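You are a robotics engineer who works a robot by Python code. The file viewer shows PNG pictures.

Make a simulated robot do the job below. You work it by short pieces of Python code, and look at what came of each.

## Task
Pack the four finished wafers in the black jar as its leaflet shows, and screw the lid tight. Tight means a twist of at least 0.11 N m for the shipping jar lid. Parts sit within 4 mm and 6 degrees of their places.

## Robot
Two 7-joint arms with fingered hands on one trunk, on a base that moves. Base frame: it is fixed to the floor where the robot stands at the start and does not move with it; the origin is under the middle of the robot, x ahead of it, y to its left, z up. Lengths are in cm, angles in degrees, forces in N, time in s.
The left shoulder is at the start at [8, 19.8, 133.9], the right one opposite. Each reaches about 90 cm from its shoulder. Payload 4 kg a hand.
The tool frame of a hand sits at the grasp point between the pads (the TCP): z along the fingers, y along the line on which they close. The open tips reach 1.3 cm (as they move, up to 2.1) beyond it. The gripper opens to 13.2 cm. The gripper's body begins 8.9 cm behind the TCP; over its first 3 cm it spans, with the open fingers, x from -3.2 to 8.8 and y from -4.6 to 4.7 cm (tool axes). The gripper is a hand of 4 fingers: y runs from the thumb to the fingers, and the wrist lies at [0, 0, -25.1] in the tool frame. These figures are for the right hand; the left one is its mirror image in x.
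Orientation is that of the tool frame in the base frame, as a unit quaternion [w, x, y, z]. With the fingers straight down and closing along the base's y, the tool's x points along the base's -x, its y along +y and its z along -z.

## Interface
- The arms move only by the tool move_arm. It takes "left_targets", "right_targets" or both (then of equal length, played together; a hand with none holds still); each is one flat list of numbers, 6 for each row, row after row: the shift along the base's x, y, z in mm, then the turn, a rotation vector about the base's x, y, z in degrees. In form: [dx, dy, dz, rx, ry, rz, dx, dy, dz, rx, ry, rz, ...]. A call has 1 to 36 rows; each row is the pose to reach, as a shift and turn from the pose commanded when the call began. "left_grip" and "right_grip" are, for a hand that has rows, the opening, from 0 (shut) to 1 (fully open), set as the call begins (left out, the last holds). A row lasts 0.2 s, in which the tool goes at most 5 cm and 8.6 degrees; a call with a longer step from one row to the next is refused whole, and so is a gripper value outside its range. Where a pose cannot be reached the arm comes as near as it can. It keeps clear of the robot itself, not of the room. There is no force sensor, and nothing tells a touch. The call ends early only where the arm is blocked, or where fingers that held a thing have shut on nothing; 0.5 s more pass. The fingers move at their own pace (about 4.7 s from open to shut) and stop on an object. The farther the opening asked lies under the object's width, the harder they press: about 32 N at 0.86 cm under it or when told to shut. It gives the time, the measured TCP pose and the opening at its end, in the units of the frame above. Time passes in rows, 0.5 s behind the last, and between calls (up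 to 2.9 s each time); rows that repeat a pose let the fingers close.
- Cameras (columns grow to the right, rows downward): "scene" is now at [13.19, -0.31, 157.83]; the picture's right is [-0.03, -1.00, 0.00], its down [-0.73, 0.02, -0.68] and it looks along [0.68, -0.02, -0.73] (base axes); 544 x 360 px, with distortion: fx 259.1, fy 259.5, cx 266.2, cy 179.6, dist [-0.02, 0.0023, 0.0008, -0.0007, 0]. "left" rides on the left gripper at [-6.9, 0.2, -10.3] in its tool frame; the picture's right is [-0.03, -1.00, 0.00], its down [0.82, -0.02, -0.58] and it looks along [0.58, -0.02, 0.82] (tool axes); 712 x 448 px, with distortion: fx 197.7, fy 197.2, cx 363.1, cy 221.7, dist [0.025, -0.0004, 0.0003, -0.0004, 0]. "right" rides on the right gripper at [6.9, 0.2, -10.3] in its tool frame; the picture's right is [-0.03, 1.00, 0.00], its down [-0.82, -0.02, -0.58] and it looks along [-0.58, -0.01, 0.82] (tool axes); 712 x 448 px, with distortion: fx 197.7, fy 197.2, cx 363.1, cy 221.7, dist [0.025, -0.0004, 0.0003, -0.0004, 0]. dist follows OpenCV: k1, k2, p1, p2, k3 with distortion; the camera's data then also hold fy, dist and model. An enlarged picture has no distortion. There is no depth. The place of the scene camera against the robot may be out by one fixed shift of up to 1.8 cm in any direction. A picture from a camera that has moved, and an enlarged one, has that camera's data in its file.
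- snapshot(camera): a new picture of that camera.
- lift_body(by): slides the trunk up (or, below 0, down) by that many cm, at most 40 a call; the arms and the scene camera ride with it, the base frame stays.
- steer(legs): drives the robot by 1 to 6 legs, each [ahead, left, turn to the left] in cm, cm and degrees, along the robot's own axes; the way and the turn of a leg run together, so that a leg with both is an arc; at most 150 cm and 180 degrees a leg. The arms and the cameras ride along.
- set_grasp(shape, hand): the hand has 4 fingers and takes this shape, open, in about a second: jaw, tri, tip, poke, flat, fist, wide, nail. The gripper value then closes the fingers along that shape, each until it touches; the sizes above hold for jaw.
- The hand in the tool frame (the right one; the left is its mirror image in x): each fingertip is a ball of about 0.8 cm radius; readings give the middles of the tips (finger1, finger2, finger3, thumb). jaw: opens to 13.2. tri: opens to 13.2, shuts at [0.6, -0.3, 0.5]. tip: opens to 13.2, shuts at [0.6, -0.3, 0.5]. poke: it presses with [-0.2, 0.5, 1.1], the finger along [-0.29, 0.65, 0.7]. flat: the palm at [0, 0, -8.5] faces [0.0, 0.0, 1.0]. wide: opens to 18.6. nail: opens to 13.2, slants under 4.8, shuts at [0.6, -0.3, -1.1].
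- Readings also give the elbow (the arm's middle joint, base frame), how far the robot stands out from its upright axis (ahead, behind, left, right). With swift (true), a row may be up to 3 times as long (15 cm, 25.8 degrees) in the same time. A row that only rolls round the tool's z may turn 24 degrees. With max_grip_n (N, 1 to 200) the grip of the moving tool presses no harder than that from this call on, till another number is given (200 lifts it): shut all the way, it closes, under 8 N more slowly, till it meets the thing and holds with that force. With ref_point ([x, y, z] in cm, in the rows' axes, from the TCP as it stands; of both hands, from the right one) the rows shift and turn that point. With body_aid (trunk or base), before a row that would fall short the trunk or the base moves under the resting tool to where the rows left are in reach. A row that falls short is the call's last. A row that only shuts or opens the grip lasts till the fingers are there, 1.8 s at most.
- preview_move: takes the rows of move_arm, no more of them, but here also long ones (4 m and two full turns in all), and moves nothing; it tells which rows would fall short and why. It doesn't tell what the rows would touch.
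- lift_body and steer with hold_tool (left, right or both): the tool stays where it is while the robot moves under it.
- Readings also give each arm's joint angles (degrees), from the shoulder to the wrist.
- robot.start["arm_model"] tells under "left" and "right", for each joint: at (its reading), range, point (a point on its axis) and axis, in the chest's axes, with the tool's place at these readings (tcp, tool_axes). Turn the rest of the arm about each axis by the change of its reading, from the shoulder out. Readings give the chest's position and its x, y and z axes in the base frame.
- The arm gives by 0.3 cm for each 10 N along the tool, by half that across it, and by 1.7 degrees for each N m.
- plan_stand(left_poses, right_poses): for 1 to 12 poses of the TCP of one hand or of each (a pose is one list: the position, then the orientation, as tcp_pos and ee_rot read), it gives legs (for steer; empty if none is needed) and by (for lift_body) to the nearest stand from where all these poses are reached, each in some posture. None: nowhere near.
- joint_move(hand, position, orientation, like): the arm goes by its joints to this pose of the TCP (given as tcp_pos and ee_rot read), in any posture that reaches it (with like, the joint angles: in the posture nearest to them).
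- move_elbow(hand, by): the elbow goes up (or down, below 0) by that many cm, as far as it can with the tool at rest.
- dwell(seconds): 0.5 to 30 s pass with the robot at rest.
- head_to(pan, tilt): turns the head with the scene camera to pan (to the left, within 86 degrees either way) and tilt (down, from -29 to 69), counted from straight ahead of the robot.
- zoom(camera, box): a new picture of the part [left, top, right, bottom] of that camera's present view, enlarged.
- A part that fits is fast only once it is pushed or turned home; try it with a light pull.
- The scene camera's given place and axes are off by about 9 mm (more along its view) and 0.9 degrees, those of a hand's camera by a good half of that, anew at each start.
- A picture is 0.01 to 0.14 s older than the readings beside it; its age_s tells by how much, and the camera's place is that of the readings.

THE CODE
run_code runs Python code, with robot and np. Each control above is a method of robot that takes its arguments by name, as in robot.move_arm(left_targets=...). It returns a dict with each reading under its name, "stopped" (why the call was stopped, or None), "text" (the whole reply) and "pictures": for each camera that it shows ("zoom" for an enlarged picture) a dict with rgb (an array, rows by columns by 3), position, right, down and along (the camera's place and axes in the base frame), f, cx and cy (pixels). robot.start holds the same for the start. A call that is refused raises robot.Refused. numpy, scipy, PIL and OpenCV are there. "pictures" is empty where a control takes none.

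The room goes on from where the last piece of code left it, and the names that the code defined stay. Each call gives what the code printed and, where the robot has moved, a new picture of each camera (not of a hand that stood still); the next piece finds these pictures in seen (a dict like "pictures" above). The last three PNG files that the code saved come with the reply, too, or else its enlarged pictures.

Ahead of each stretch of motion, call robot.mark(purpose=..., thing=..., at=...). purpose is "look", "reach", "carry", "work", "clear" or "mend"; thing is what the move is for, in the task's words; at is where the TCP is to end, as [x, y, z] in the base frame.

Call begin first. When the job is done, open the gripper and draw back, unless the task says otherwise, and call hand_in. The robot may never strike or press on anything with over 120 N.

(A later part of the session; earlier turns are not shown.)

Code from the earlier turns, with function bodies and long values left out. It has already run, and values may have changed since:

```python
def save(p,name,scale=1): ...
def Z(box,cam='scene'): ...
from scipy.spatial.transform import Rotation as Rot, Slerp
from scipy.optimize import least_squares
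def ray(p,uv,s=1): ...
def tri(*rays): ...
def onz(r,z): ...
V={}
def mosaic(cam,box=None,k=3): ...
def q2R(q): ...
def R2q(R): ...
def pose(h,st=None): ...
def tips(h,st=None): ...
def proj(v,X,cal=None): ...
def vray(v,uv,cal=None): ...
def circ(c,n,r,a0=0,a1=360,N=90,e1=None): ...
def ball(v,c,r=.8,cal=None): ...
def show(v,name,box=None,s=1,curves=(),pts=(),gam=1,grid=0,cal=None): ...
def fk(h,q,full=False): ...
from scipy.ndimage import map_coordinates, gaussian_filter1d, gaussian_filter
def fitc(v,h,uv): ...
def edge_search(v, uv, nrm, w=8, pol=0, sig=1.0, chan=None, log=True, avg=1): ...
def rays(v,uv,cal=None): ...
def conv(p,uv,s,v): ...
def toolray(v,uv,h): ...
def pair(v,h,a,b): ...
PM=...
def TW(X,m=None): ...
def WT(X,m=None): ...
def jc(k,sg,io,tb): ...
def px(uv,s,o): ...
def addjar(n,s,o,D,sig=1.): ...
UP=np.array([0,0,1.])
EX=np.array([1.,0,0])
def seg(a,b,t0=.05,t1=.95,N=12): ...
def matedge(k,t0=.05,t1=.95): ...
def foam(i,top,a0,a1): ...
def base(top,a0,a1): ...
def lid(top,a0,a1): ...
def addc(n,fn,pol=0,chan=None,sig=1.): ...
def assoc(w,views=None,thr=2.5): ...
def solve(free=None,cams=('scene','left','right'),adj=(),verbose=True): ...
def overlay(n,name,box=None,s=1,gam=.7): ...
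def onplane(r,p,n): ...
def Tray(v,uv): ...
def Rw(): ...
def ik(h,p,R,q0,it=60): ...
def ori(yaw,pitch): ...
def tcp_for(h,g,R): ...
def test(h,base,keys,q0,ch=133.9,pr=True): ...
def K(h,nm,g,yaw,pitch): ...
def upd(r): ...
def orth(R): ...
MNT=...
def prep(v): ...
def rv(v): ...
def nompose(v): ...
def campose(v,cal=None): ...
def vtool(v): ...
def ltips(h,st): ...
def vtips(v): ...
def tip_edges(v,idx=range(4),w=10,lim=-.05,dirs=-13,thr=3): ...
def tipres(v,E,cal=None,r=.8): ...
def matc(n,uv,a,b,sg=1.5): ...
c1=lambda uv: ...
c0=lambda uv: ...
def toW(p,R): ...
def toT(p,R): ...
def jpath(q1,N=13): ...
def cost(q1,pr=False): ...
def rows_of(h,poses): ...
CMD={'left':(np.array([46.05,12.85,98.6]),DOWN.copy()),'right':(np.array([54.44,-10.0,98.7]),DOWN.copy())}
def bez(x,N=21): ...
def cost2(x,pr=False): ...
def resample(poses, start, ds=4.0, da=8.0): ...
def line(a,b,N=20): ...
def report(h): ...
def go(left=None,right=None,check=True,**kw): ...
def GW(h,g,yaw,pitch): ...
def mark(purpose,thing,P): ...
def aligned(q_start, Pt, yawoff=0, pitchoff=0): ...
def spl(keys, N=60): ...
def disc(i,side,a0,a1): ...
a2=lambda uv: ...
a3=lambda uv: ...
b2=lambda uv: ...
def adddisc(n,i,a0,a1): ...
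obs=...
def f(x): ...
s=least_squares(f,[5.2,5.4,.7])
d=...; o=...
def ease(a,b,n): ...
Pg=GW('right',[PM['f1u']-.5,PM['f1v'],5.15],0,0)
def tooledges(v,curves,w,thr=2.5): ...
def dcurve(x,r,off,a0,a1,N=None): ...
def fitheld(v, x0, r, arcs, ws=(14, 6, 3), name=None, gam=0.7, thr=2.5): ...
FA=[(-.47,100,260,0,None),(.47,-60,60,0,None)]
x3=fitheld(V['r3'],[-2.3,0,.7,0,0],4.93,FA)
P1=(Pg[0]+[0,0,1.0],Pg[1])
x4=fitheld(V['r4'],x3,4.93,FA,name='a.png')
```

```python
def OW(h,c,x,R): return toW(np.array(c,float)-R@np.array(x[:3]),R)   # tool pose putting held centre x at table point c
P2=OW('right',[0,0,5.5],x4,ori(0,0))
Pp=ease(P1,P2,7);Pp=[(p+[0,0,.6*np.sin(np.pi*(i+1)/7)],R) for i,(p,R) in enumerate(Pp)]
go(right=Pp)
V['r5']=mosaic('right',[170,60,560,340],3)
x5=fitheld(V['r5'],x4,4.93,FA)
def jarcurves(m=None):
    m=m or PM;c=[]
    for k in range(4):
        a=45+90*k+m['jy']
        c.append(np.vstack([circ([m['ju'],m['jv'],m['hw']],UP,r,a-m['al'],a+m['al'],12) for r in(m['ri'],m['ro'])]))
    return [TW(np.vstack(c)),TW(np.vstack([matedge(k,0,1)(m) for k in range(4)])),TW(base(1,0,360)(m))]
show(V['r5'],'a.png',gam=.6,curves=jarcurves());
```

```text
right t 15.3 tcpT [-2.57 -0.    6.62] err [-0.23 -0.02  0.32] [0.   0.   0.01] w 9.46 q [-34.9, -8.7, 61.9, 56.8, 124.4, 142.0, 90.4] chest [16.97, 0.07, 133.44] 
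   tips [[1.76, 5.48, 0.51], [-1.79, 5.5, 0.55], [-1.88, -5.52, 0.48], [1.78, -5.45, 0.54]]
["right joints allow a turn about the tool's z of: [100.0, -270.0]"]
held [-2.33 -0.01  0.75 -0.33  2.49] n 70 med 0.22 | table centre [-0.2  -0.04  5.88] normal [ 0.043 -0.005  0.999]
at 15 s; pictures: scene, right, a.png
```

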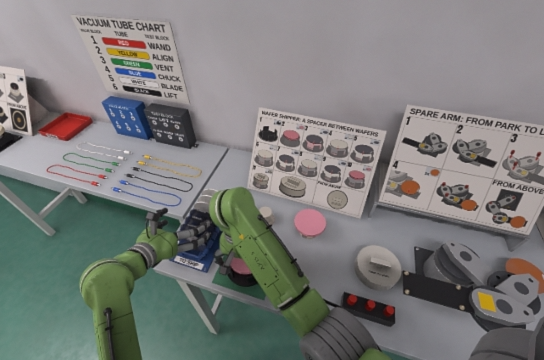

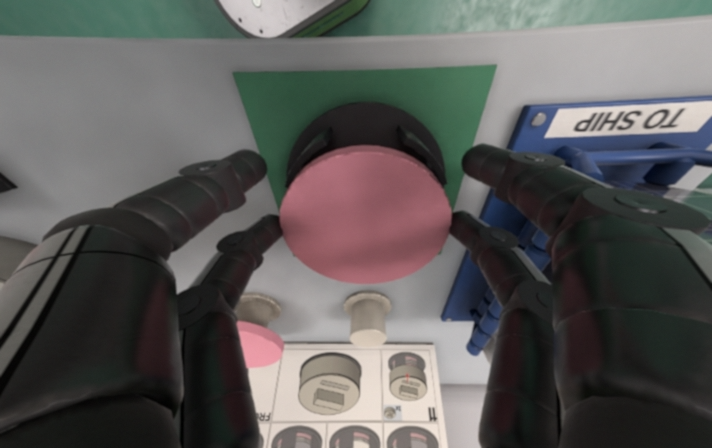

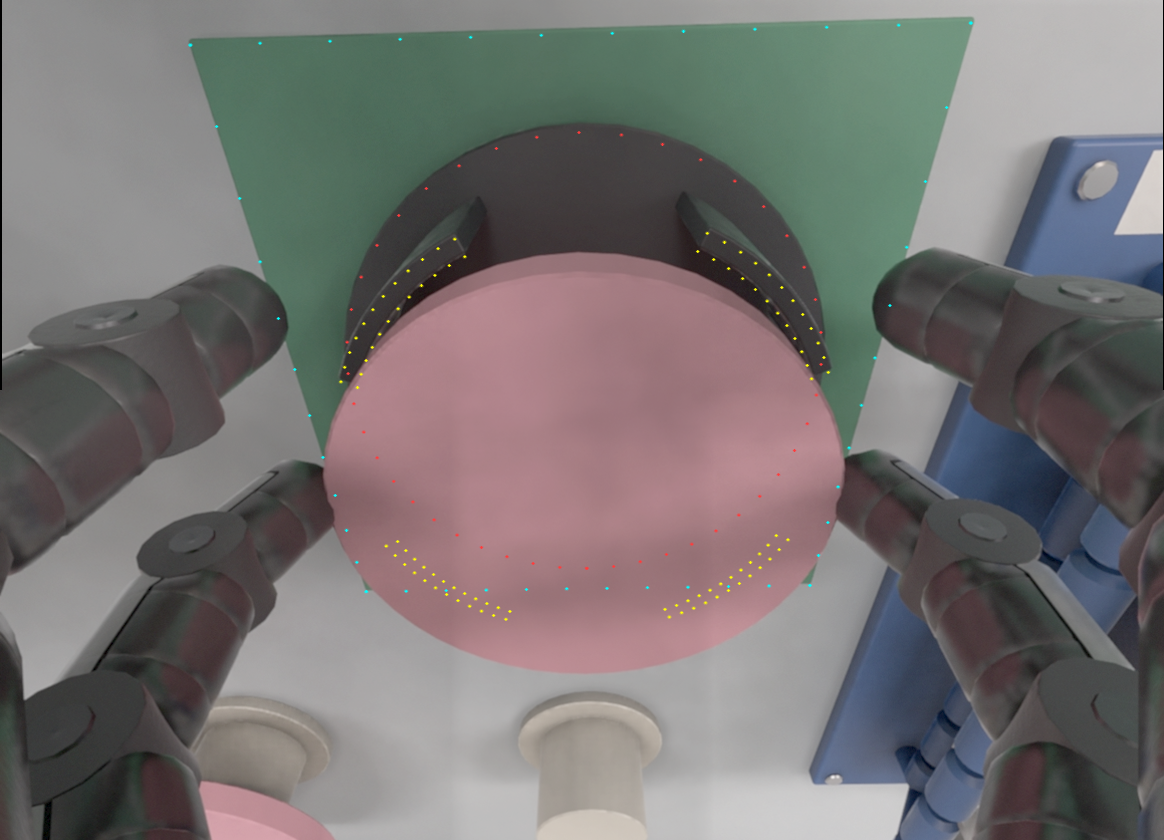

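```python
def samp(v,uv): return np.stack([map_coordinates(v['rgb'][...,c],[uv[:,1],uv[:,0]],order=1,output=np.float32) for c in range(3)],-1)
isgreen=lambda c:(c[:,1]>1.3*c[:,0])&(c[:,1]>40)
def localize(v,name=None,jar=True):
    v['adj']=np.zeros(6);jx=np.array([PM['ju'],PM['jv']]);j0=jx.copy()
    def curves(jx):
        cs=[TW(seg([a[0]*PM['hm'],a[1]*PM['hm'],.05],[b[0]*PM['hm'],b[1]*PM['hm'],.05],.015,.985,50)) for a,b in(((1,-1),(1,1)),((1,1),(-1,1)),((-1,1),(-1,-1)),((-1,-1),(1,-1)))]
        B=circ([jx[0],jx[1],0],UP,PM['Rb'],0,360,120);o=WT(v['o0']);rad=(B[:,:2]-jx)/PM['Rb']
        B[:,2]=np.where(np.sum((o[:2]-circ([j0[0],j0[1],0],UP,PM['Rb'],0,360,120)[:,:2])*rad,1)>0,.05,PM['hb']);return cs+[TW(B)]
    for w in(10,4):
        E=[]
        for i,cu in enumerate(curves(jx)):
            uv=proj(v,cu);tg=np.gradient(uv,axis=0);n=np.c_[tg[:,1],-tg[:,0]];n/=np.linalg.norm(n,axis=1)[:,None]
            n*=np.sign(np.sum(n*(uv-proj(v,cu*.98+.02*TW([0,0,0]))),1))[:,None]
            e,m=edge_search(v,uv,n,w,1,chan=[1,0,0] if i<4 else [0,1,0]);ci,co=samp(v,e-4*n),samp(v,e+4*n)
            ok=(m>1.5)&((isgreen(ci)&~isgreen(co)&(co.min(1)>55)&(np.ptp(co,axis=1)<22)) if i<4 else (isgreen(co)&(ci.max(1)<50)))
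            E.append((e,n,ok))
        def f(x):
            v['adj']=x[:6];return np.concatenate([np.sum((proj(v,cu)-e)*n,1)[ok] for cu,(e,n,ok) in zip(curves(x[6:]),E)]+[x[:6]/[.15,.15,.15,.1,.1,.1],(x[6:]-j0)/(.3 if jar else .001)])
        s=least_squares(f,np.r_[v['adj'],jx],loss='cauchy',f_scale=w/4,x_scale=.1);f(s.x);jx=s.x[6:]
    p,R=vtool(v);h=v['cam']
    print('loc n',[int(ok.sum()) for _,_,ok in E],'med',np.median(np.abs(s.fun)).round(2),'adj',v['adj'].round(2),'jar',jx.round(2),'err vs cmd',(Rw().T@(p-CMD[h][0])).round(2),(Rw().T@Rot.from_matrix(R@CMD[h][1].T).as_rotvec(degrees=True)).round(2))
    if name: show(v,name,gam=.6,curves=jarcurves(dict(PM,ju=jx[0],jv=jx[1]))[:1],pts=np.vstack([e[ok] for e,n,ok in E]))
    return jx
jx=localize(V['r5'],'a.png');x5=fitheld(V['r5'],x4,4.93,FA)
print(V['r5']['position'],pose('right')[0]+pose('right')[1]@MNT['right'][0])
```

```text
loc n [0, 28, 50, 25, 54] med 0.19 adj [ 0.06 -0.05 -0.07 -0.03 -0.11  0.02] jar [-0.06  0.01] err vs cmd [-0.1  -0.07  0.28] [-0.04 -0.17  0.09]
held [-2.33 -0.01  0.75 -0.33  2.49] n 70 med 0.22 | table centre [-0.11 -0.05  5.83] normal [ 0.041 -0.005  0.999]
[ 53.72   7.6  101.99] [ 53.686   7.676 101.97 ]
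at 15 s; pictures: a.png
```

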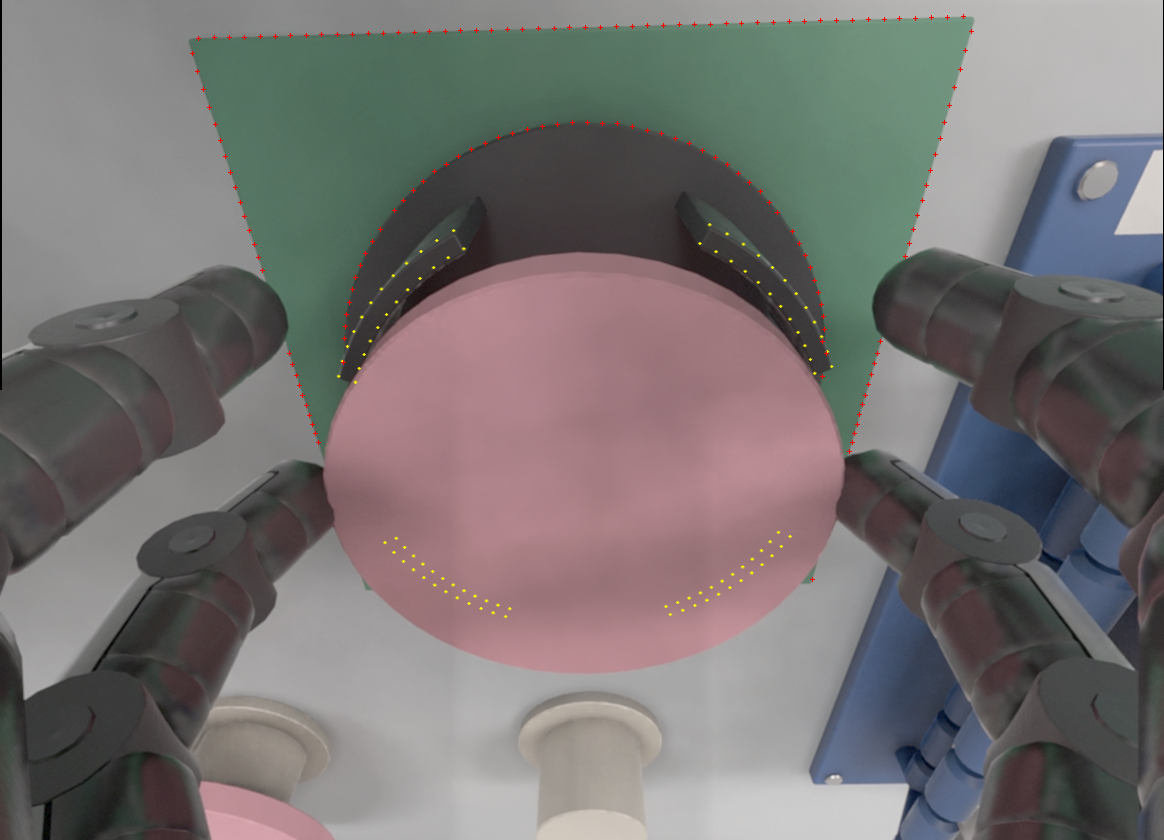

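```python
V['r5z']=mosaic('right',[280,90,455,200],6);V['r5z']['adj']=V['r5']['adj'].copy()
show(V['r5z'],'a.png',None,1.5,gam=.45,grid=50,curves=[TW(np.array([jc(k,sg,io,tb)(PM) for k in(1,2) for sg in(1,-1) for io in 'io' for tb in 'tb']))]);
```

```text
at 15 s; pictures: a.png
```

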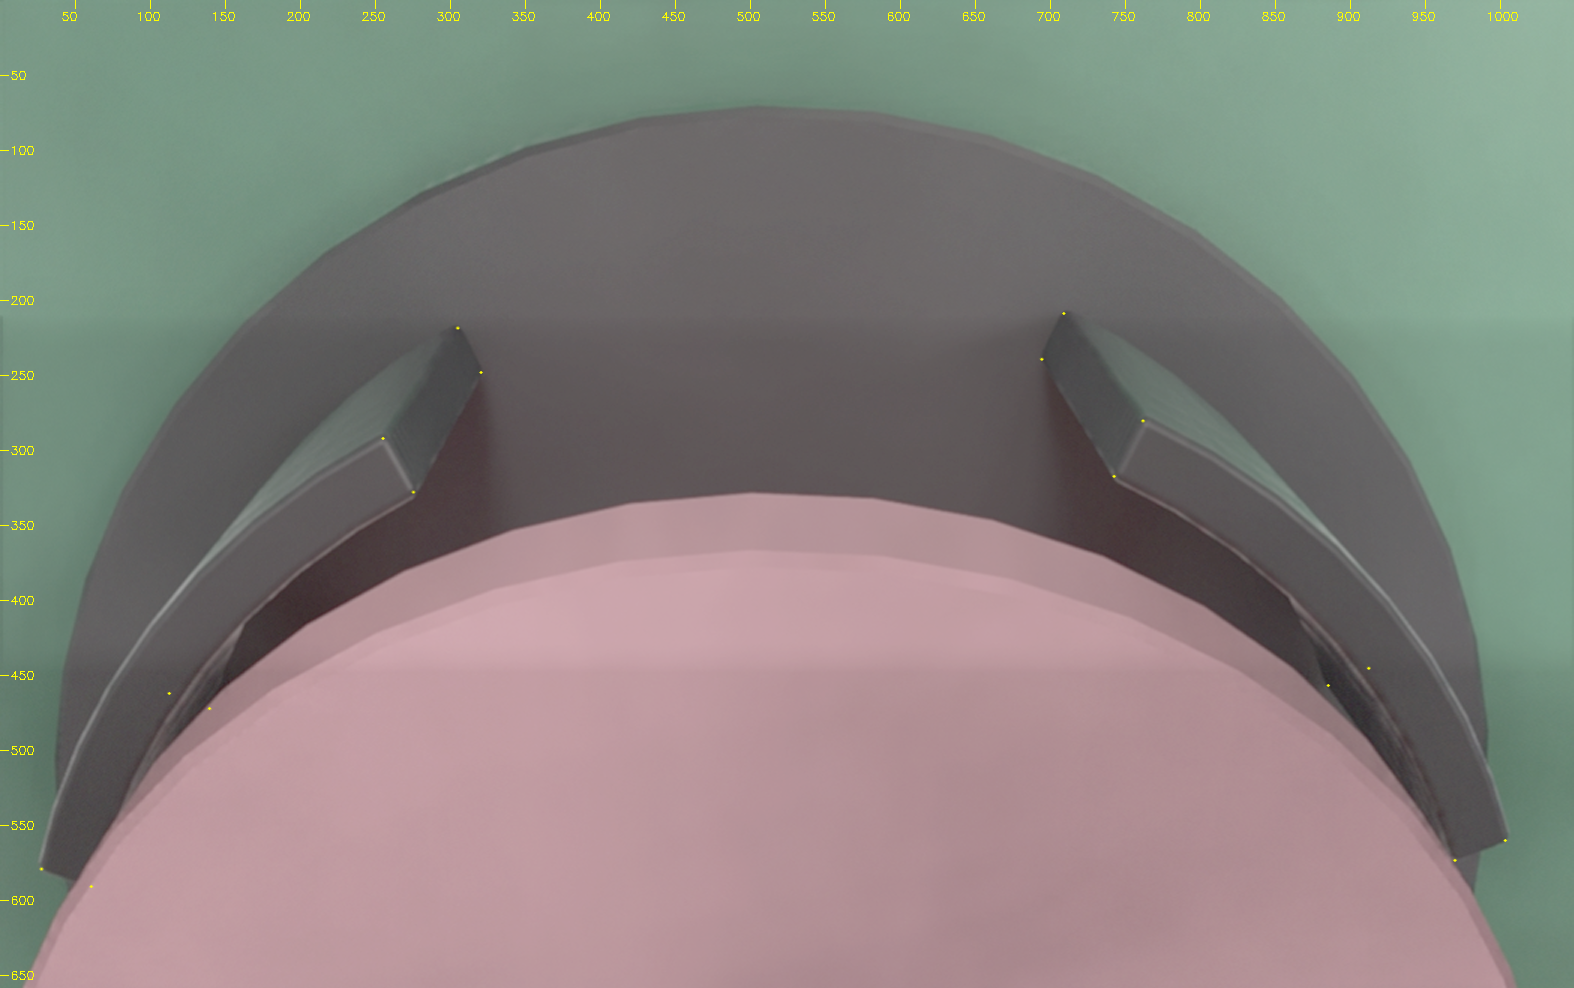

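```python
PM['Rb']=6.38
CMD['right']=vtool(V['r5'])
Rr=ori(0,1.2)
Pp=[OW('right',[0,0,z],x5,Rr) for z in(5.3,4.7,4.0,3.1,2.2,1.65,1.42)]
go(right=Pp)
V['r6']=mosaic('right',[170,30,560,310],3)
localize(V['r6'],'a.png');x6=fitheld(V['r6'],x5,4.93,[(-.47,100,260,0,None),(.47,-20,20,0,None)])
```

```text
right t 17.2 tcpT [-2.32  0.03  2.13] err [0.03 0.02 0.  ] [ 0.1   0.05 -0.33] w 9.48 q [-35.1, -6.9, 52.4, 60.0, 130.6, 132.4, 97.7] chest [16.93, 0.08, 133.45] 
   tips [[1.76, 5.48, 0.51], [-1.79, 5.5, 0.55], [-1.88, -5.52, 0.48], [1.78, -5.45, 0.54]]
["right joints allow a turn about the tool's z of: [80.0, -280.0]"]
Traceback (most recent call last):
  File "code38", line 8, in <module>
    localize(V['r6'],'a.png');x6=fitheld(V['r6'],x5,4.93,[(-.47,100,260,0,None),(.47,-20,20,0,None)])
    ~~~~~~~~^^^^^^^^^^^^^^^^^
  File "code36", line 12, in localize
    for i,cu in enumerate(curves(jx)):
                          ~~~~~~^^^^
  File "code36", line 8, in curves
    B=circ([jx[0],jx[1],0],UP,PM['Rb'],0,360,120);o=WT(v['o0']);rad=(B[:,:2]-jx)/PM['Rb']
                                                       ~^^^^^^
KeyError: 'o0'
at 17 s; pictures: scene, right, 209_zoom.png, 210_zoom.png, 211_zoom.png
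```

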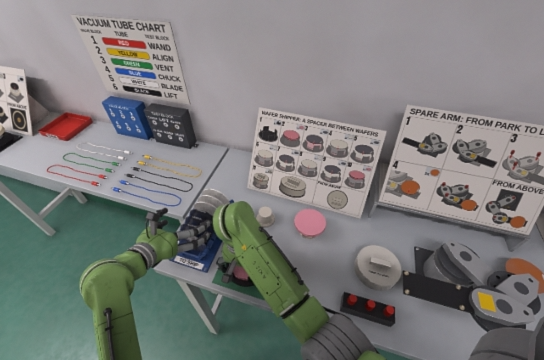

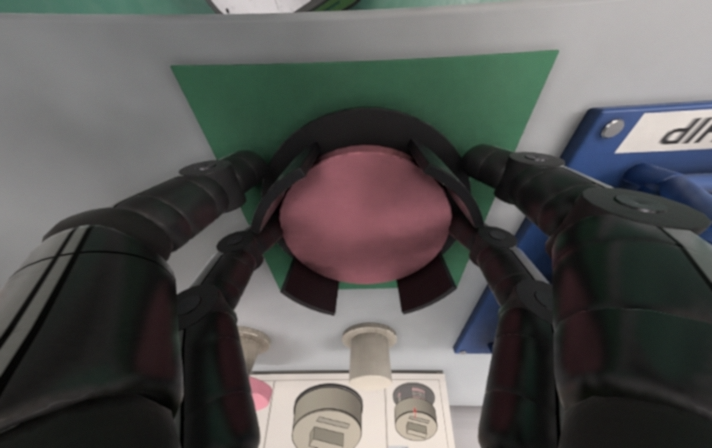

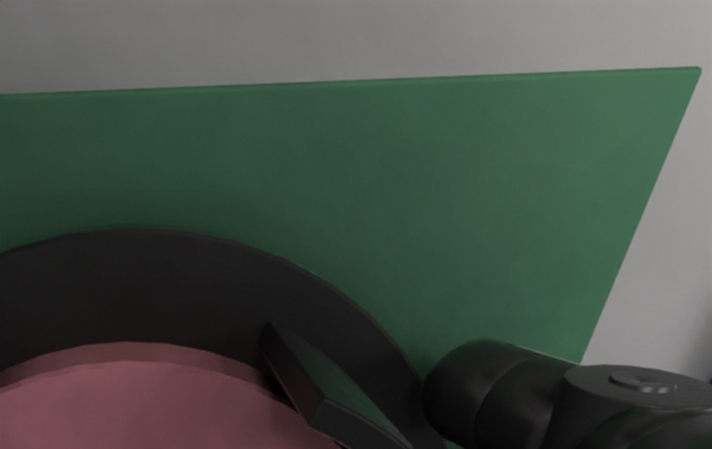

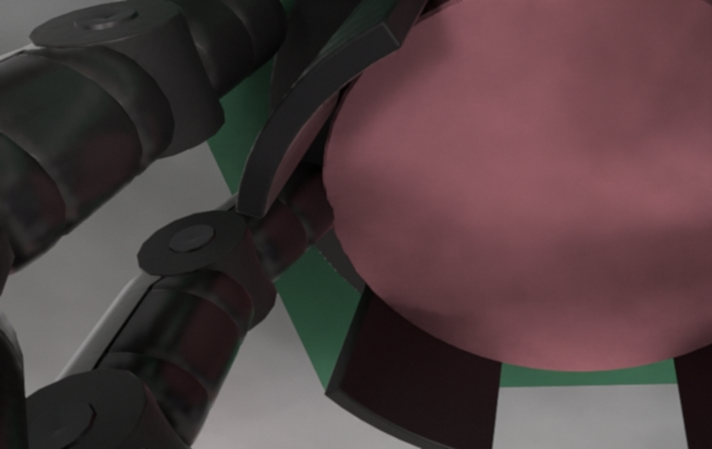

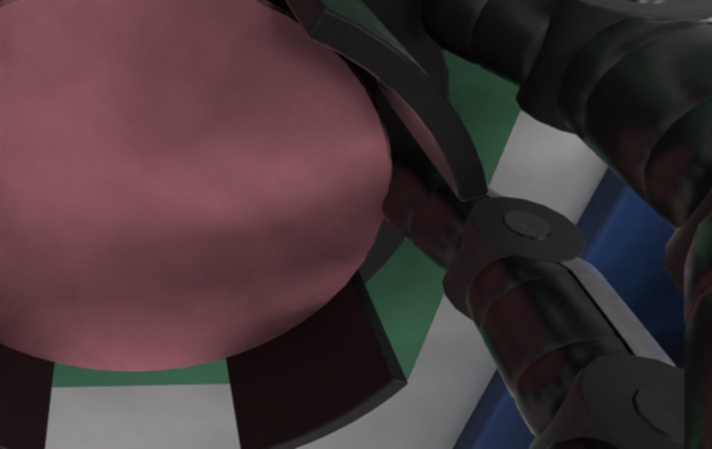

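```python
_m=mosaic
def mosaic(*a,**k): return prep(_m(*a,**k))
prep(V['r6']);localize(V['r6']);x6=fitheld(V['r6'],x5,4.93,[(-.47,100,260,0,None),(.47,-20,20,0,None)])
assert np.abs(x6[:3]-x5[:3]).max()<.25
preR=GW('right',[PM['f2u']-.5,PM['f2v'],9.],0,0)
mark('clear','bottom foam pad',preR)
P0=CMD['right'];up=lambda P,z:(P[0]+[0,0,z],P[1])
Pp=[P0,up(P0,.6),up(P0,2.2),up(P0,4.2)]+resample(spl([up(P0,4.2),(up(P0,6.8)[0]+Rw()@[2,-1.7,0],preR[1]),(up(P0,7.8)[0]+Rw()@[9,-7.7,0],preR[1]),preR]),up(P0,4.2),3.5)
go(right=Pp,right_grip=11.2/13.2)
V['s2']=mosaic('scene',[200,228,300,300],5)
show(V['s2'],'a.png',s=2,gam=.6,curves=jarcurves()[:1]+[TW(circ([0,0,1.72],UP,4.93))]);
```

```text
loc n [16, 29, 50, 29, 40] med 0.12 adj [-0.02  0.02 -0.09  0.02  0.01 -0.02] jar [0.04 0.  ] err vs cmd [ 0.05 -0.03 -0.03] [ 0.1   0.12 -0.41]
held [-2.35 -0.    0.79 -0.01  2.24] n 50 med 0.02 | table centre [ 0.06 -0.04  1.35] normal [ 0.02  -0.002  1.   ]
right t 21.0 tcpT [ 15.26 -15.     9.31] err [ 0.06 -0.02 -0.24] [-0.04  0.23 -0.44] w 11.14 q [-5.2, -0.2, 65.2, 44.2, 125.4, 140.9, 62.0] chest [16.91, -0.03, 133.59] 
   tips [[1.75, 6.48, 0.5], [-1.84, 6.41, 0.45], [-1.76, -6.46, 0.41], [1.85, -6.36, 0.46]]
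["right joints allow a turn about the tool's z of: [130.0, -250.0]"]
at 21 s; pictures: scene, right, a.png
```

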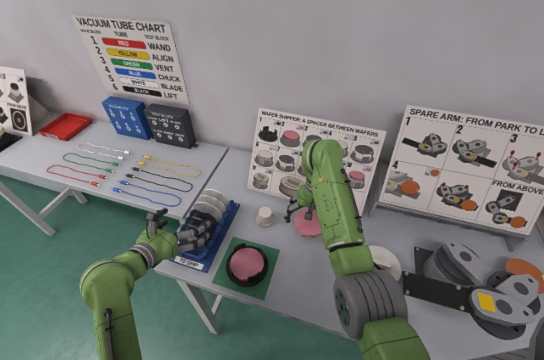

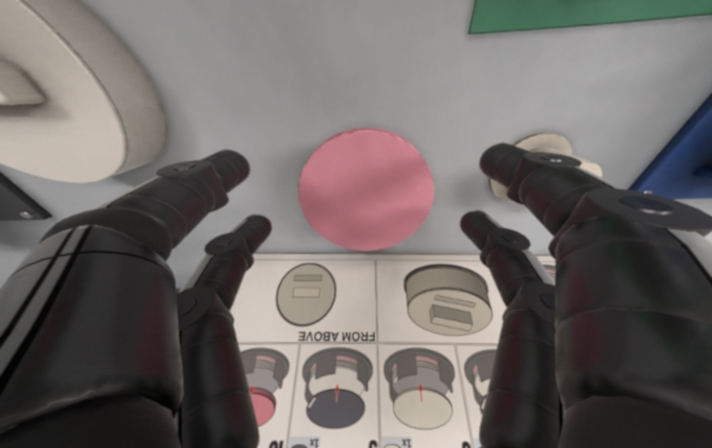

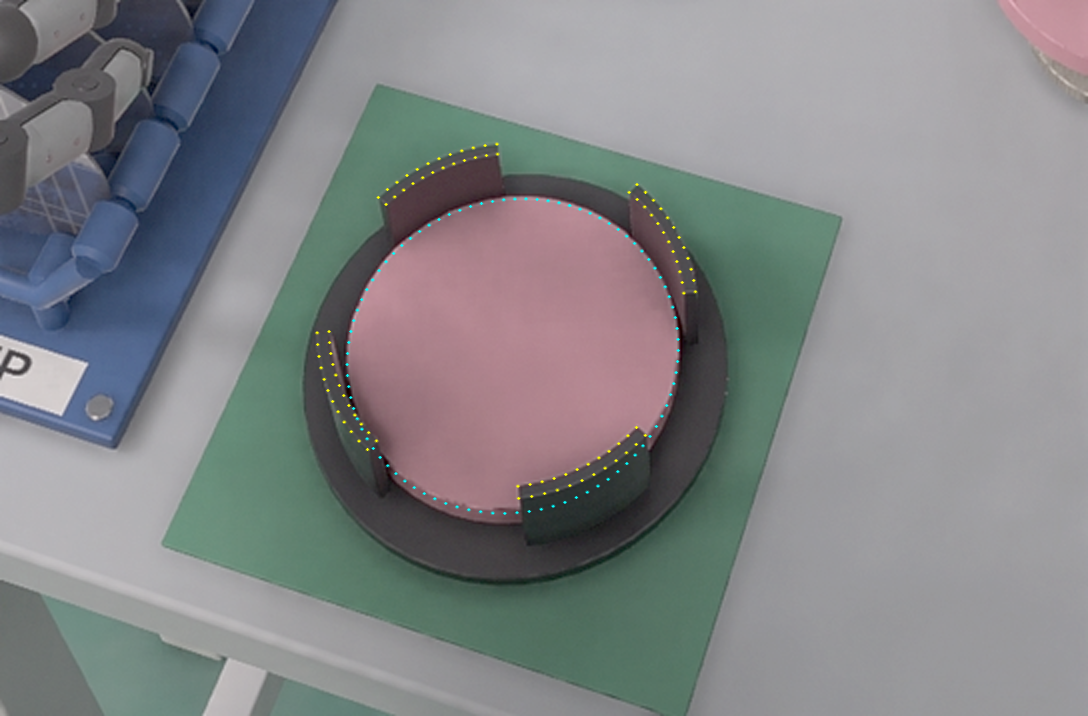

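```python
GP={'left':np.array([1.79,0,.52]),'right':np.array([-1.79,0,.52])}
report('left')
EG=.58
Pg=GW('left',[PM['d0']+.06,PM['dv'],PM['dh']+EG],0,70)
seq=[Pg]+[GW('left',*a) for a in[([-1,17,14],0,70),([-2,8,13],-45,35),([0,-.6,7],-90,-14),([0,-.6,2],-90,-6),([0,-.6,9],-90,-5),([8,17,16],0,45),([10.3,17,7.1],0,45),([10.3,17,18],0,45),([.6,0,7],0,-28),([.6,0,2],0,-8)]]
print(robot.preview_move(left_targets=rows_of('left',seq))['text'])
mark('reach','first wafer',Pg)
go(left=ease(CMD['left'],Pg,5))
V['l5']=mosaic('left',[200,90,540,370],4)
def rackcurves(idx): return [TW(np.vstack([circ([PM['d%d'%i],PM['dv'],PM['dh']],EX,5,0,360,60) for i in idx]))]
show(V['l5'],'a.png',gam=.6,curves=rackcurves([0])+rackcurves([3,6])+[np.vstack([ball(V['l5'],c) for c in vtips(V['l5'])])]+jarcurves()[1:2]);
```

```text
left t 21.0 tcpT [-0.23 17.09 15.28] err [ 0.1  -0.    0.04] [ 0.1  -0.07  0.01] w 11.58 q [20.0, -40.9, 47.2, 104.5, 61.5, -74.4, 67.3] chest [16.91, -0.03, 133.59] 
   tips [[-1.75, 6.55, 0.52], [1.8, 6.58, 0.52], [1.88, -6.55, 0.48], [-1.78, -6.59, 0.54]]
every row is in reach
left fingertips at the last pose, as now bent (base frame): [[68.7, 8.7, 86.6], [65.4, 10.0, 87.1], [60.7, -2.3, 87.1], [64.0, -3.6, 86.6]]
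left t 22.4 tcpT [-0.85 16.98  8.84] err [-0.08 -0.01 -0.12] [ 0.21 -0.09  0.03] w 11.58 q [22.8, -38.1, 33.6, 99.7, 74.0, -58.1, 40.7] chest [16.9, -0.03, 133.59] 
   tips [[-1.75, 6.55, 0.52], [1.8, 6.58, 0.52], [1.88, -6.55, 0.48], [-1.78, -6.59, 0.54]]
["left joints allow a turn about the tool's z of: [220.0, -50.0]"]
at 22 s; pictures: scene, left, a.png
```

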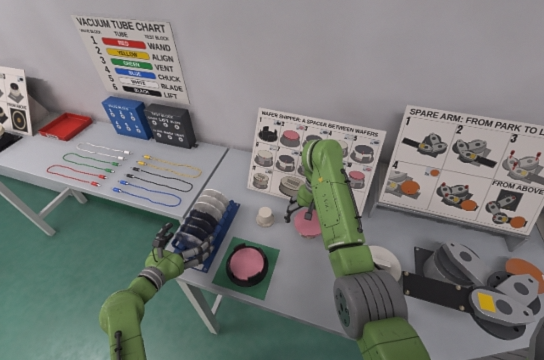

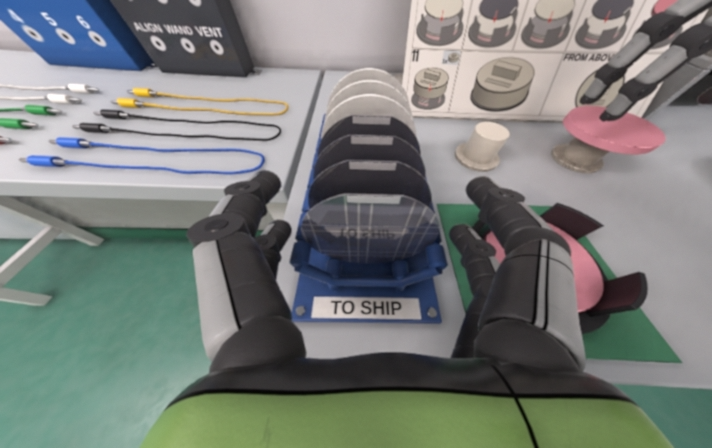

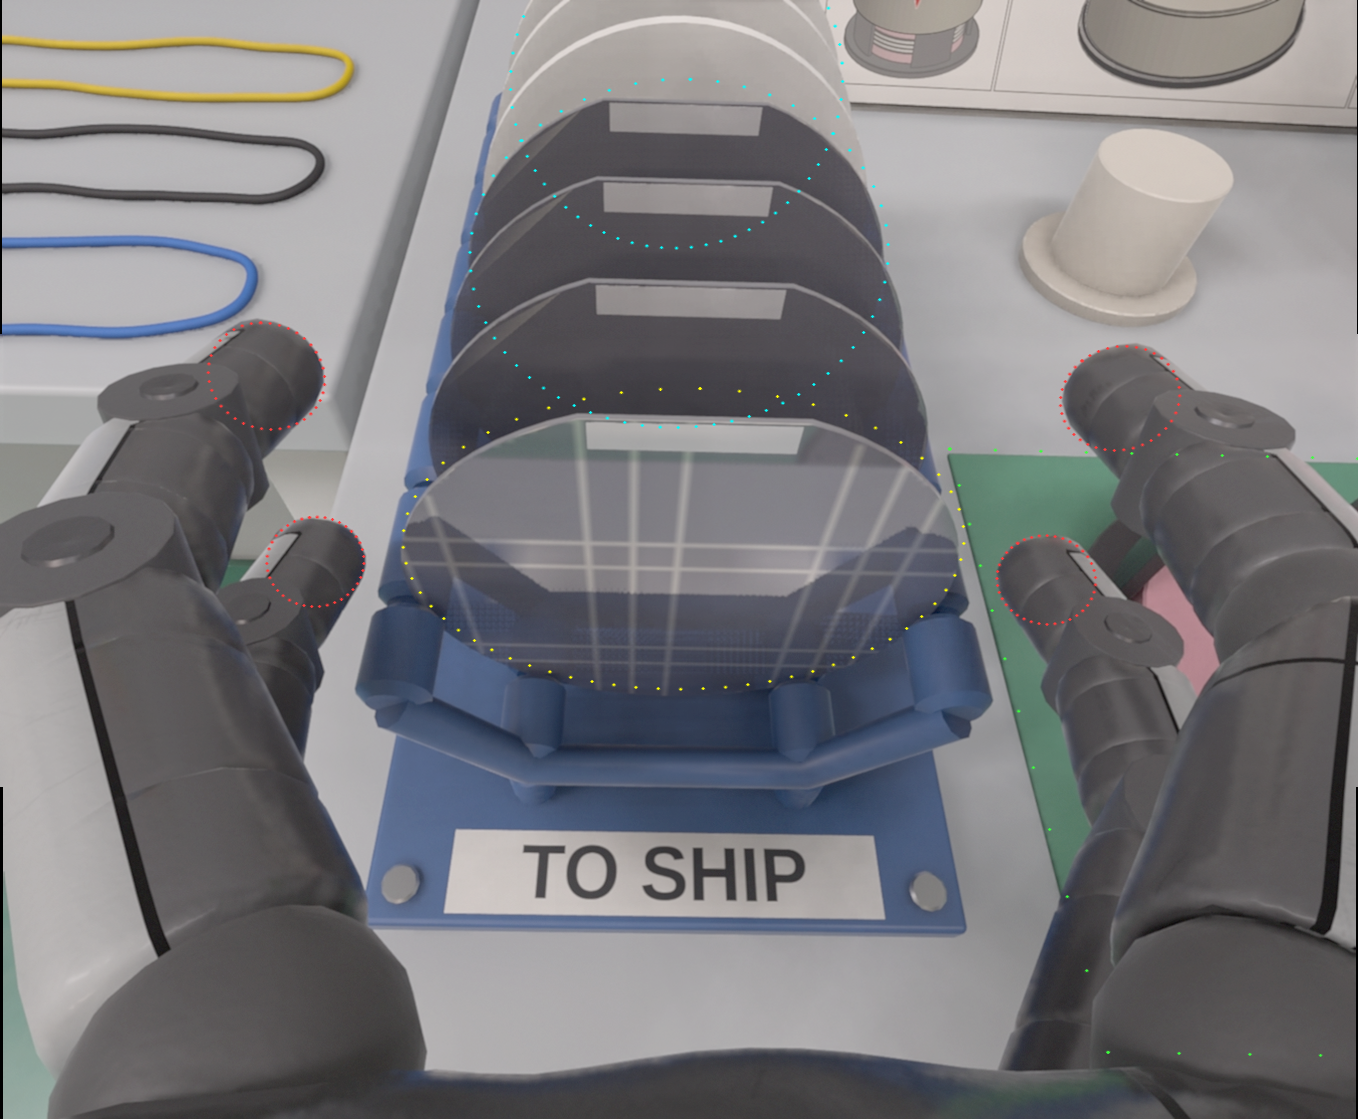

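```python
def rackloc(v,spacers=(),name=None):
    v['adj']=np.zeros(6)
    cs=[(TW(seg([a[0]*PM['hm'],a[1]*PM['hm'],.05],[b[0]*PM['hm'],b[1]*PM['hm'],.05],.015,.985,40)),'mat',TW([0,0,0])) for a,b in(((1,-1),(1,1)),((1,1),(-1,1)),((-1,1),(-1,-1)),((-1,-1),(1,-1)))]
    Lb=[(-3.912,12.27),(-3.912,21.68),(-5.616,21.68),(-5.616,12.27),(-3.912,12.27)]
    cs+=[(TW(seg([*a,.775],[*b,.775],.08,.92,20 if a[0]==b[0] else 8)),'lab',TW([-4.76,17,.775])) for a,b in zip(Lb,Lb[1:])]
    cs+=[(TW(disc(i,1,-50,50)(PM)),'sp',TW([PM['d%d'%i],17,6.5])) for i in spacers]
    for w in(9,3.5):
        E=[]
        for cu,kind,cen in cs:
            uv=proj(v,cu);tg=np.gradient(uv,axis=0);n=np.c_[tg[:,1],-tg[:,0]];n/=np.linalg.norm(n,axis=1)[:,None];n*=np.sign(np.sum(n*(uv-proj(v,cu*.98+.02*cen)),1))[:,None]
            e,m=edge_search(v,uv,n,w,1 if kind=='mat' else -1,chan=[1,0,0]);ci,co=samp(v,e-4*n),samp(v,e+4*n)
            ok=m>1.5
            if kind=='mat': ok&=isgreen(ci)&~isgreen(co)&(co.min(1)>55)&(np.ptp(co,axis=1)<22)
            if kind=='lab': ok&=(co[:,2]>1.4*co[:,0])&(ci.min(1)>80)
            E.append((e,n,ok))
        def f(x):
            v['adj']=x;return np.concatenate([np.sum((proj(v,c[0])-e)*n,1)[ok] for c,(e,n,ok) in zip(cs,E)]+[x/[.15,.15,.15,.1,.1,.1]])
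        s=least_squares(f,v['adj'],loss='cauchy',f_scale=w/4,x_scale=.1);f(s.x)
    p,R=vtool(v);h=v['cam']
    print('rackloc n',[int(ok.sum()) for _,_,ok in E],'med',np.median(np.abs(s.fun)).round(2),'adj',v['adj'].round(2),'err vs cmd',(Rw().T@(p-CMD[h][0])).round(2),(Rw().T@Rot.from_matrix(R@CMD[h][1].T).as_rotvec(degrees=True)).round(2),'grip pt',WT(p+R@GP[h]).round(2))
def DR(x): return rv([0,x[4],0])@rv([x[3],0,0])@rv([0,0,x[5]])
def fitdisc(v,x0,th,flat,arcs=None,ws=(10,5,2.5),name=None,gam=.6,thr=1.5,pol=0,sig=[1,1,1,10,10,10],box=None):
    # disc in the left tool frame; angle 180 is the top (mark) side
    x=np.array(x0,float);x0=x.copy();p,R=vtool(v);o=R.T@(campose(v)[0]-p);ol=DR(x).T@(o-x[:3])
    L=[]
    for a0,a1 in arcs or ([(-158,158)] if flat else [(-178,178)]):
        B=circ([0,0,0],UP,4.99,a0,a1,max(4,int((a1-a0)/2.5)));B[:,2]=np.where(np.sum((ol[:2]-B[:,:2])*B[:,:2],1)>0,th/2,-th/2);L.append(B)
    if flat: L.append(seg([-4.73,-1.5,0],[-4.73,1.5,0],0,1,24)+[0,0,th/2 if ol[0]<-4.73 else -th/2])
    for w in ws:
        E=tooledges(v,[(x[:3]+B@DR(x).T,pol,None) for B in L],w,thr)
        f=lambda y:np.concatenate([np.sum((proj(v,p+(y[:3]+B@DR(y).T)@R.T)-e)*n,1)[ok] for B,(e,n,ok) in zip(L,E)]+[(y-x0)/sig])
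        s=least_squares(f,x,loss='cauchy',f_scale=max(.7,w/5));x=s.x
    Rd=Rw().T@R@DR(x);T=(ltips('left',v['state'])[1:3]-x[:3])@DR(x)
    print('disc',x.round(2),'n',len(s.fun)-6,'/',sum(map(len,L)),'med',np.median(np.abs(s.fun)).round(2),'| centre',WT(p+R@x[:3]).round(2),'normal',(-Rd[:,2]).round(3),'mark',(-Rd[:,0]).round(3),'| tips in disc frame',T.round(2).tolist())
    if name: show(v,name,box,curves=[p+(x[:3]+np.vstack(L)@DR(x).T)@R.T],pts=np.vstack([e[ok] for e,n,ok in E]),gam=gam)
    return x
def rackx(v,i):
    p,R=toT(*vtool(v));c=R.T@(np.array([PM['d%d'%i],PM['dv'],PM['dh']])-p);n=R.T@EX
    return np.r_[c,0,np.degrees(np.arctan2(n[0],n[2])),0]
rackloc(V['l5'],[4]);print(rackx(V['l5'],0))
xw=fitdisc(V['l5'],rackx(V['l5'],0),.12,True,ws=(3,2),name='a.png')
```

```text
rackloc n [16, 32, 0, 0, 20, 8, 20, 8, 14] med 0.2 adj [ 0.15 -0.1   0.2   0.03  0.27 -0.11] err vs cmd [ 0.   -0.1   0.07] [ 0.1   0.19 -0.07] grip pt [-0.9  16.89  7.16]
[  2.417   0.096   0.692   0.    -20.19    0.   ]
disc [  2.41   0.08   0.71  -0.06 -20.54  -0.11] n 116 / 150 med 0.21 | centre [-0.93 16.98  6.52] normal [-1.     0.    -0.006] mark [-0.006  0.     1.   ] | tips in disc frame [[-0.66, 6.5, 0.05], [-0.65, -6.63, -0.0]]
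at 22 s; pictures: a.png
```

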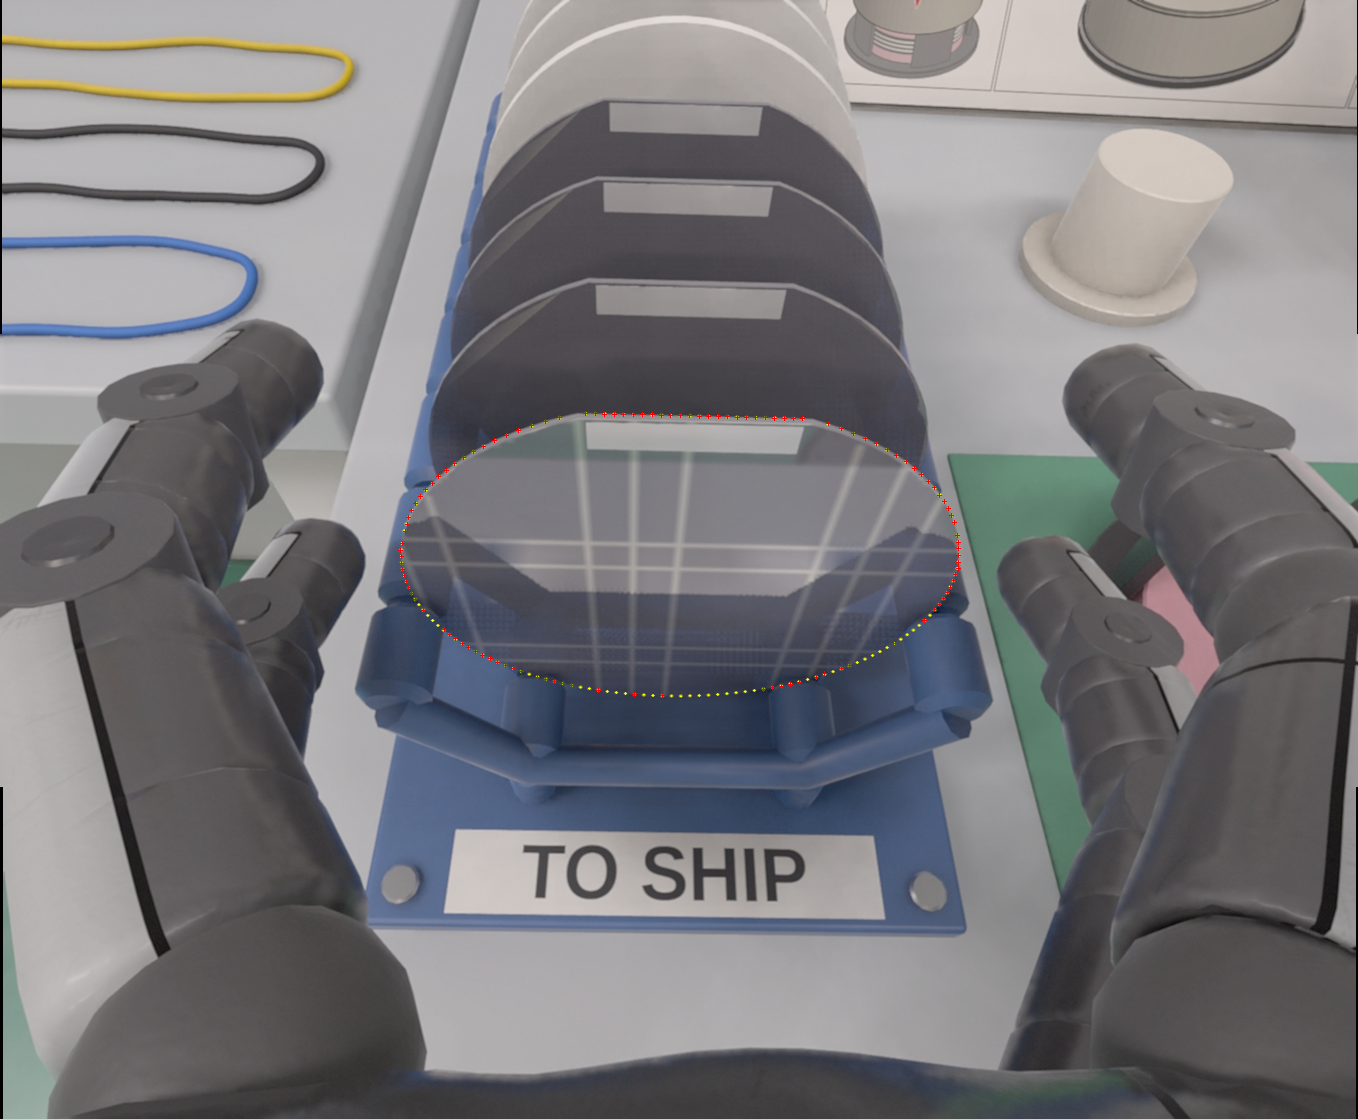

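```python
CMD['left']=vtool(V['l5'])
Pg=GW('left',[-.93+.06,PM['dv'],PM['dh']+.6],0,70)
go(left=[Pg]*2,left_grip=9.6/13.2,max_grip_n=5)
V['l6']=mosaic('left',[250,150,487,299],3)
xw=fitdisc(V['l6'],xw,.12,True,ws=(5,3,2),name='a.png')
```

```text
left t 23.2 tcpT [-0.64 17.    9.05] err [0.11 0.01 0.07] [ 0.21 -0.09  0.03] w 10.13 q [22.7, -37.9, 33.6, 99.6, 73.9, -58.0, 40.9] chest [16.9, -0.03, 133.59] 
   tips [[-1.75, 5.74, 0.52], [1.83, 5.69, 0.46], [1.83, -5.72, 0.51], [-1.77, -6.02, 0.61]]
["left joints allow a turn about the tool's z of: [220.0, -50.0]"]
disc [  2.41   0.04   0.58  -0.15 -20.46  -0.21] n 123 / 150 med 0.16 | centre [-0.94 16.99  6.5 ] normal [-1.    -0.003 -0.009] mark [-0.009  0.     1.   ] | tips in disc frame [[-0.64, 5.64, 0.12], [-0.58, -5.77, 0.14]]
at 23 s; pictures: scene, left, a.png
```

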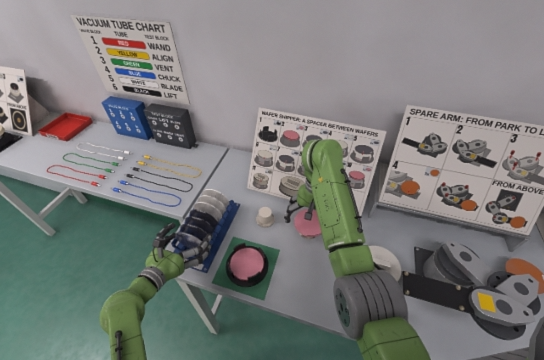

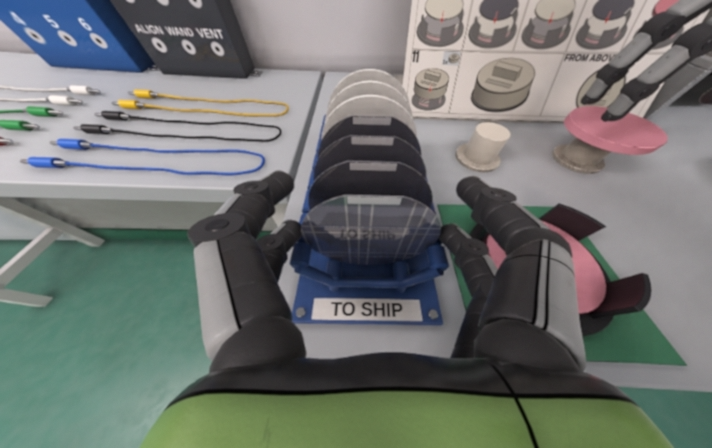

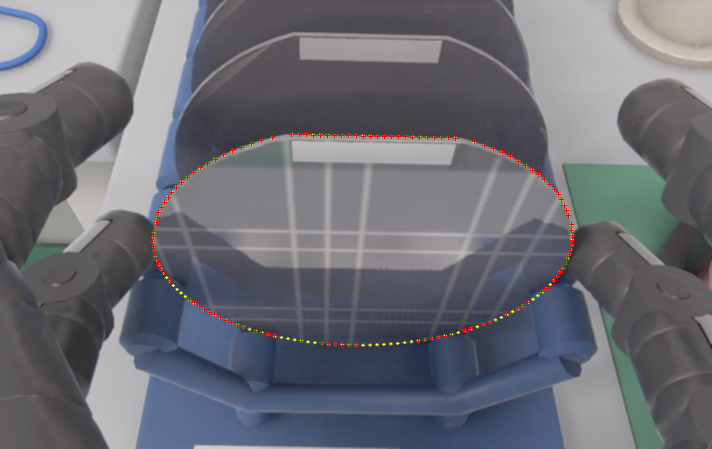

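```python
mark('carry','first wafer',GW('left',[0,-.6,2],-90,-6))
go(left=[Pg,up(Pg,.2),up(Pg,.5)])
V['l7']=mosaic('left',[250,150,487,299],3)
xw=fitdisc(V['l7'],xw,.12,True,ws=(8,4,2),name='a.png')
```

```text
left t 24.3 tcpT [-0.73 17.02  9.42] err [ 0.02  0.03 -0.06] [ 0.16 -0.35 -0.03] w 9.33 q [22.7, -38.3, 34.2, 100.1, 73.6, -58.5, 41.8] chest [16.87, -0.02, 133.59] 
   tips [[-1.73, 5.67, 0.5], [1.83, 5.69, 0.46], [1.74, -5.64, 0.52], [-1.86, -5.62, 0.54]]
["left joints allow a turn about the tool's z of: [220.0, -40.0]"]
disc [  2.48  -0.04   0.75  -1.09 -17.29   2.74] n 63 / 150 med 0.35 | centre [-0.88 16.95  6.82] normal [-0.999 -0.02   0.043] mark [ 0.044 -0.05   0.998] | tips in disc frame [[-0.48, 5.76, 0.04], [-1.0, -5.55, -0.12]]
at 24 s; pictures: scene, left, a.png
```

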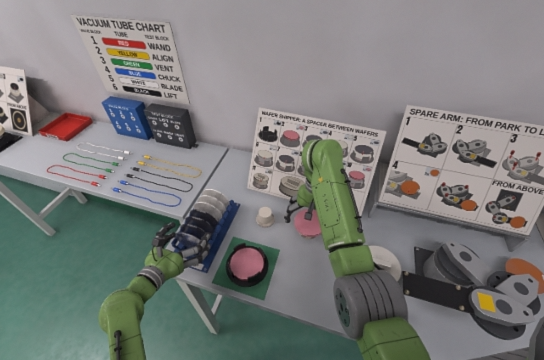

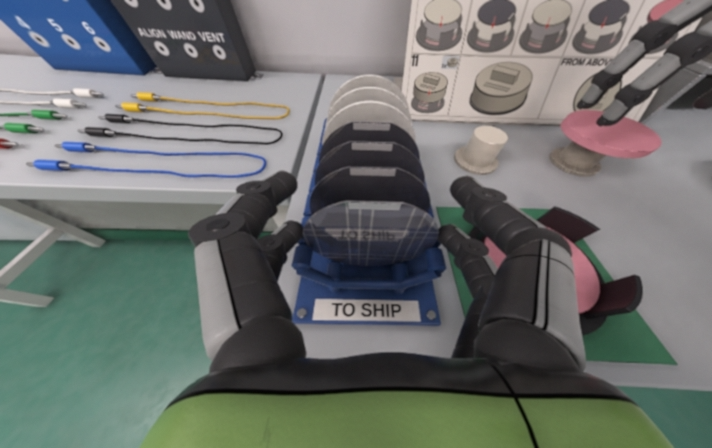

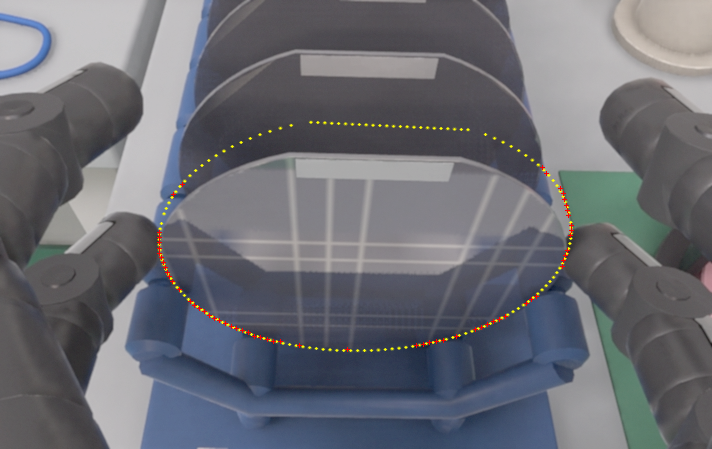

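```python
V['l7']=mosaic('left',[200,90,540,370],4)
rackloc(V['l7'],[4])
xw=fitdisc(V['l7'],rackx(V['l7'],0),.12,True,ws=(8,4,2),name='a.png')
za=mosaic('left',[250,195,368,269],6);zb_=mosaic('left',[385,195,503,269],6)
show(za,'b.png',s=1.5,gam=.5,curves=[ball(za,c) for c in vtips(za)]);show(zb_,'c.png',s=1.5,gam=.5,curves=[ball(zb_,c) for c in vtips(zb_)]);
```

```text
rackloc n [14, 25, 0, 0, 20, 8, 20, 8, 14] med 0.23 adj [ 0.03 -0.08  0.08  0.09  0.08 -0.07] err vs cmd [ 0.04 -0.07 -0.  ] [ 0.2  -0.11  0.  ] grip pt [-0.83 16.93  7.62]
disc [  2.85   0.02   0.77  -0.04 -21.12   0.1 ] n 108 / 150 med 0.13 | centre [-0.96 16.95  6.54] normal [-1.    -0.001 -0.022] mark [-0.022 -0.005  1.   ] | tips in disc frame [[-1.09, 5.68, 0.1], [-1.09, -5.65, 0.15]]
at 24 s; pictures: a.png, b.png, c.png
```

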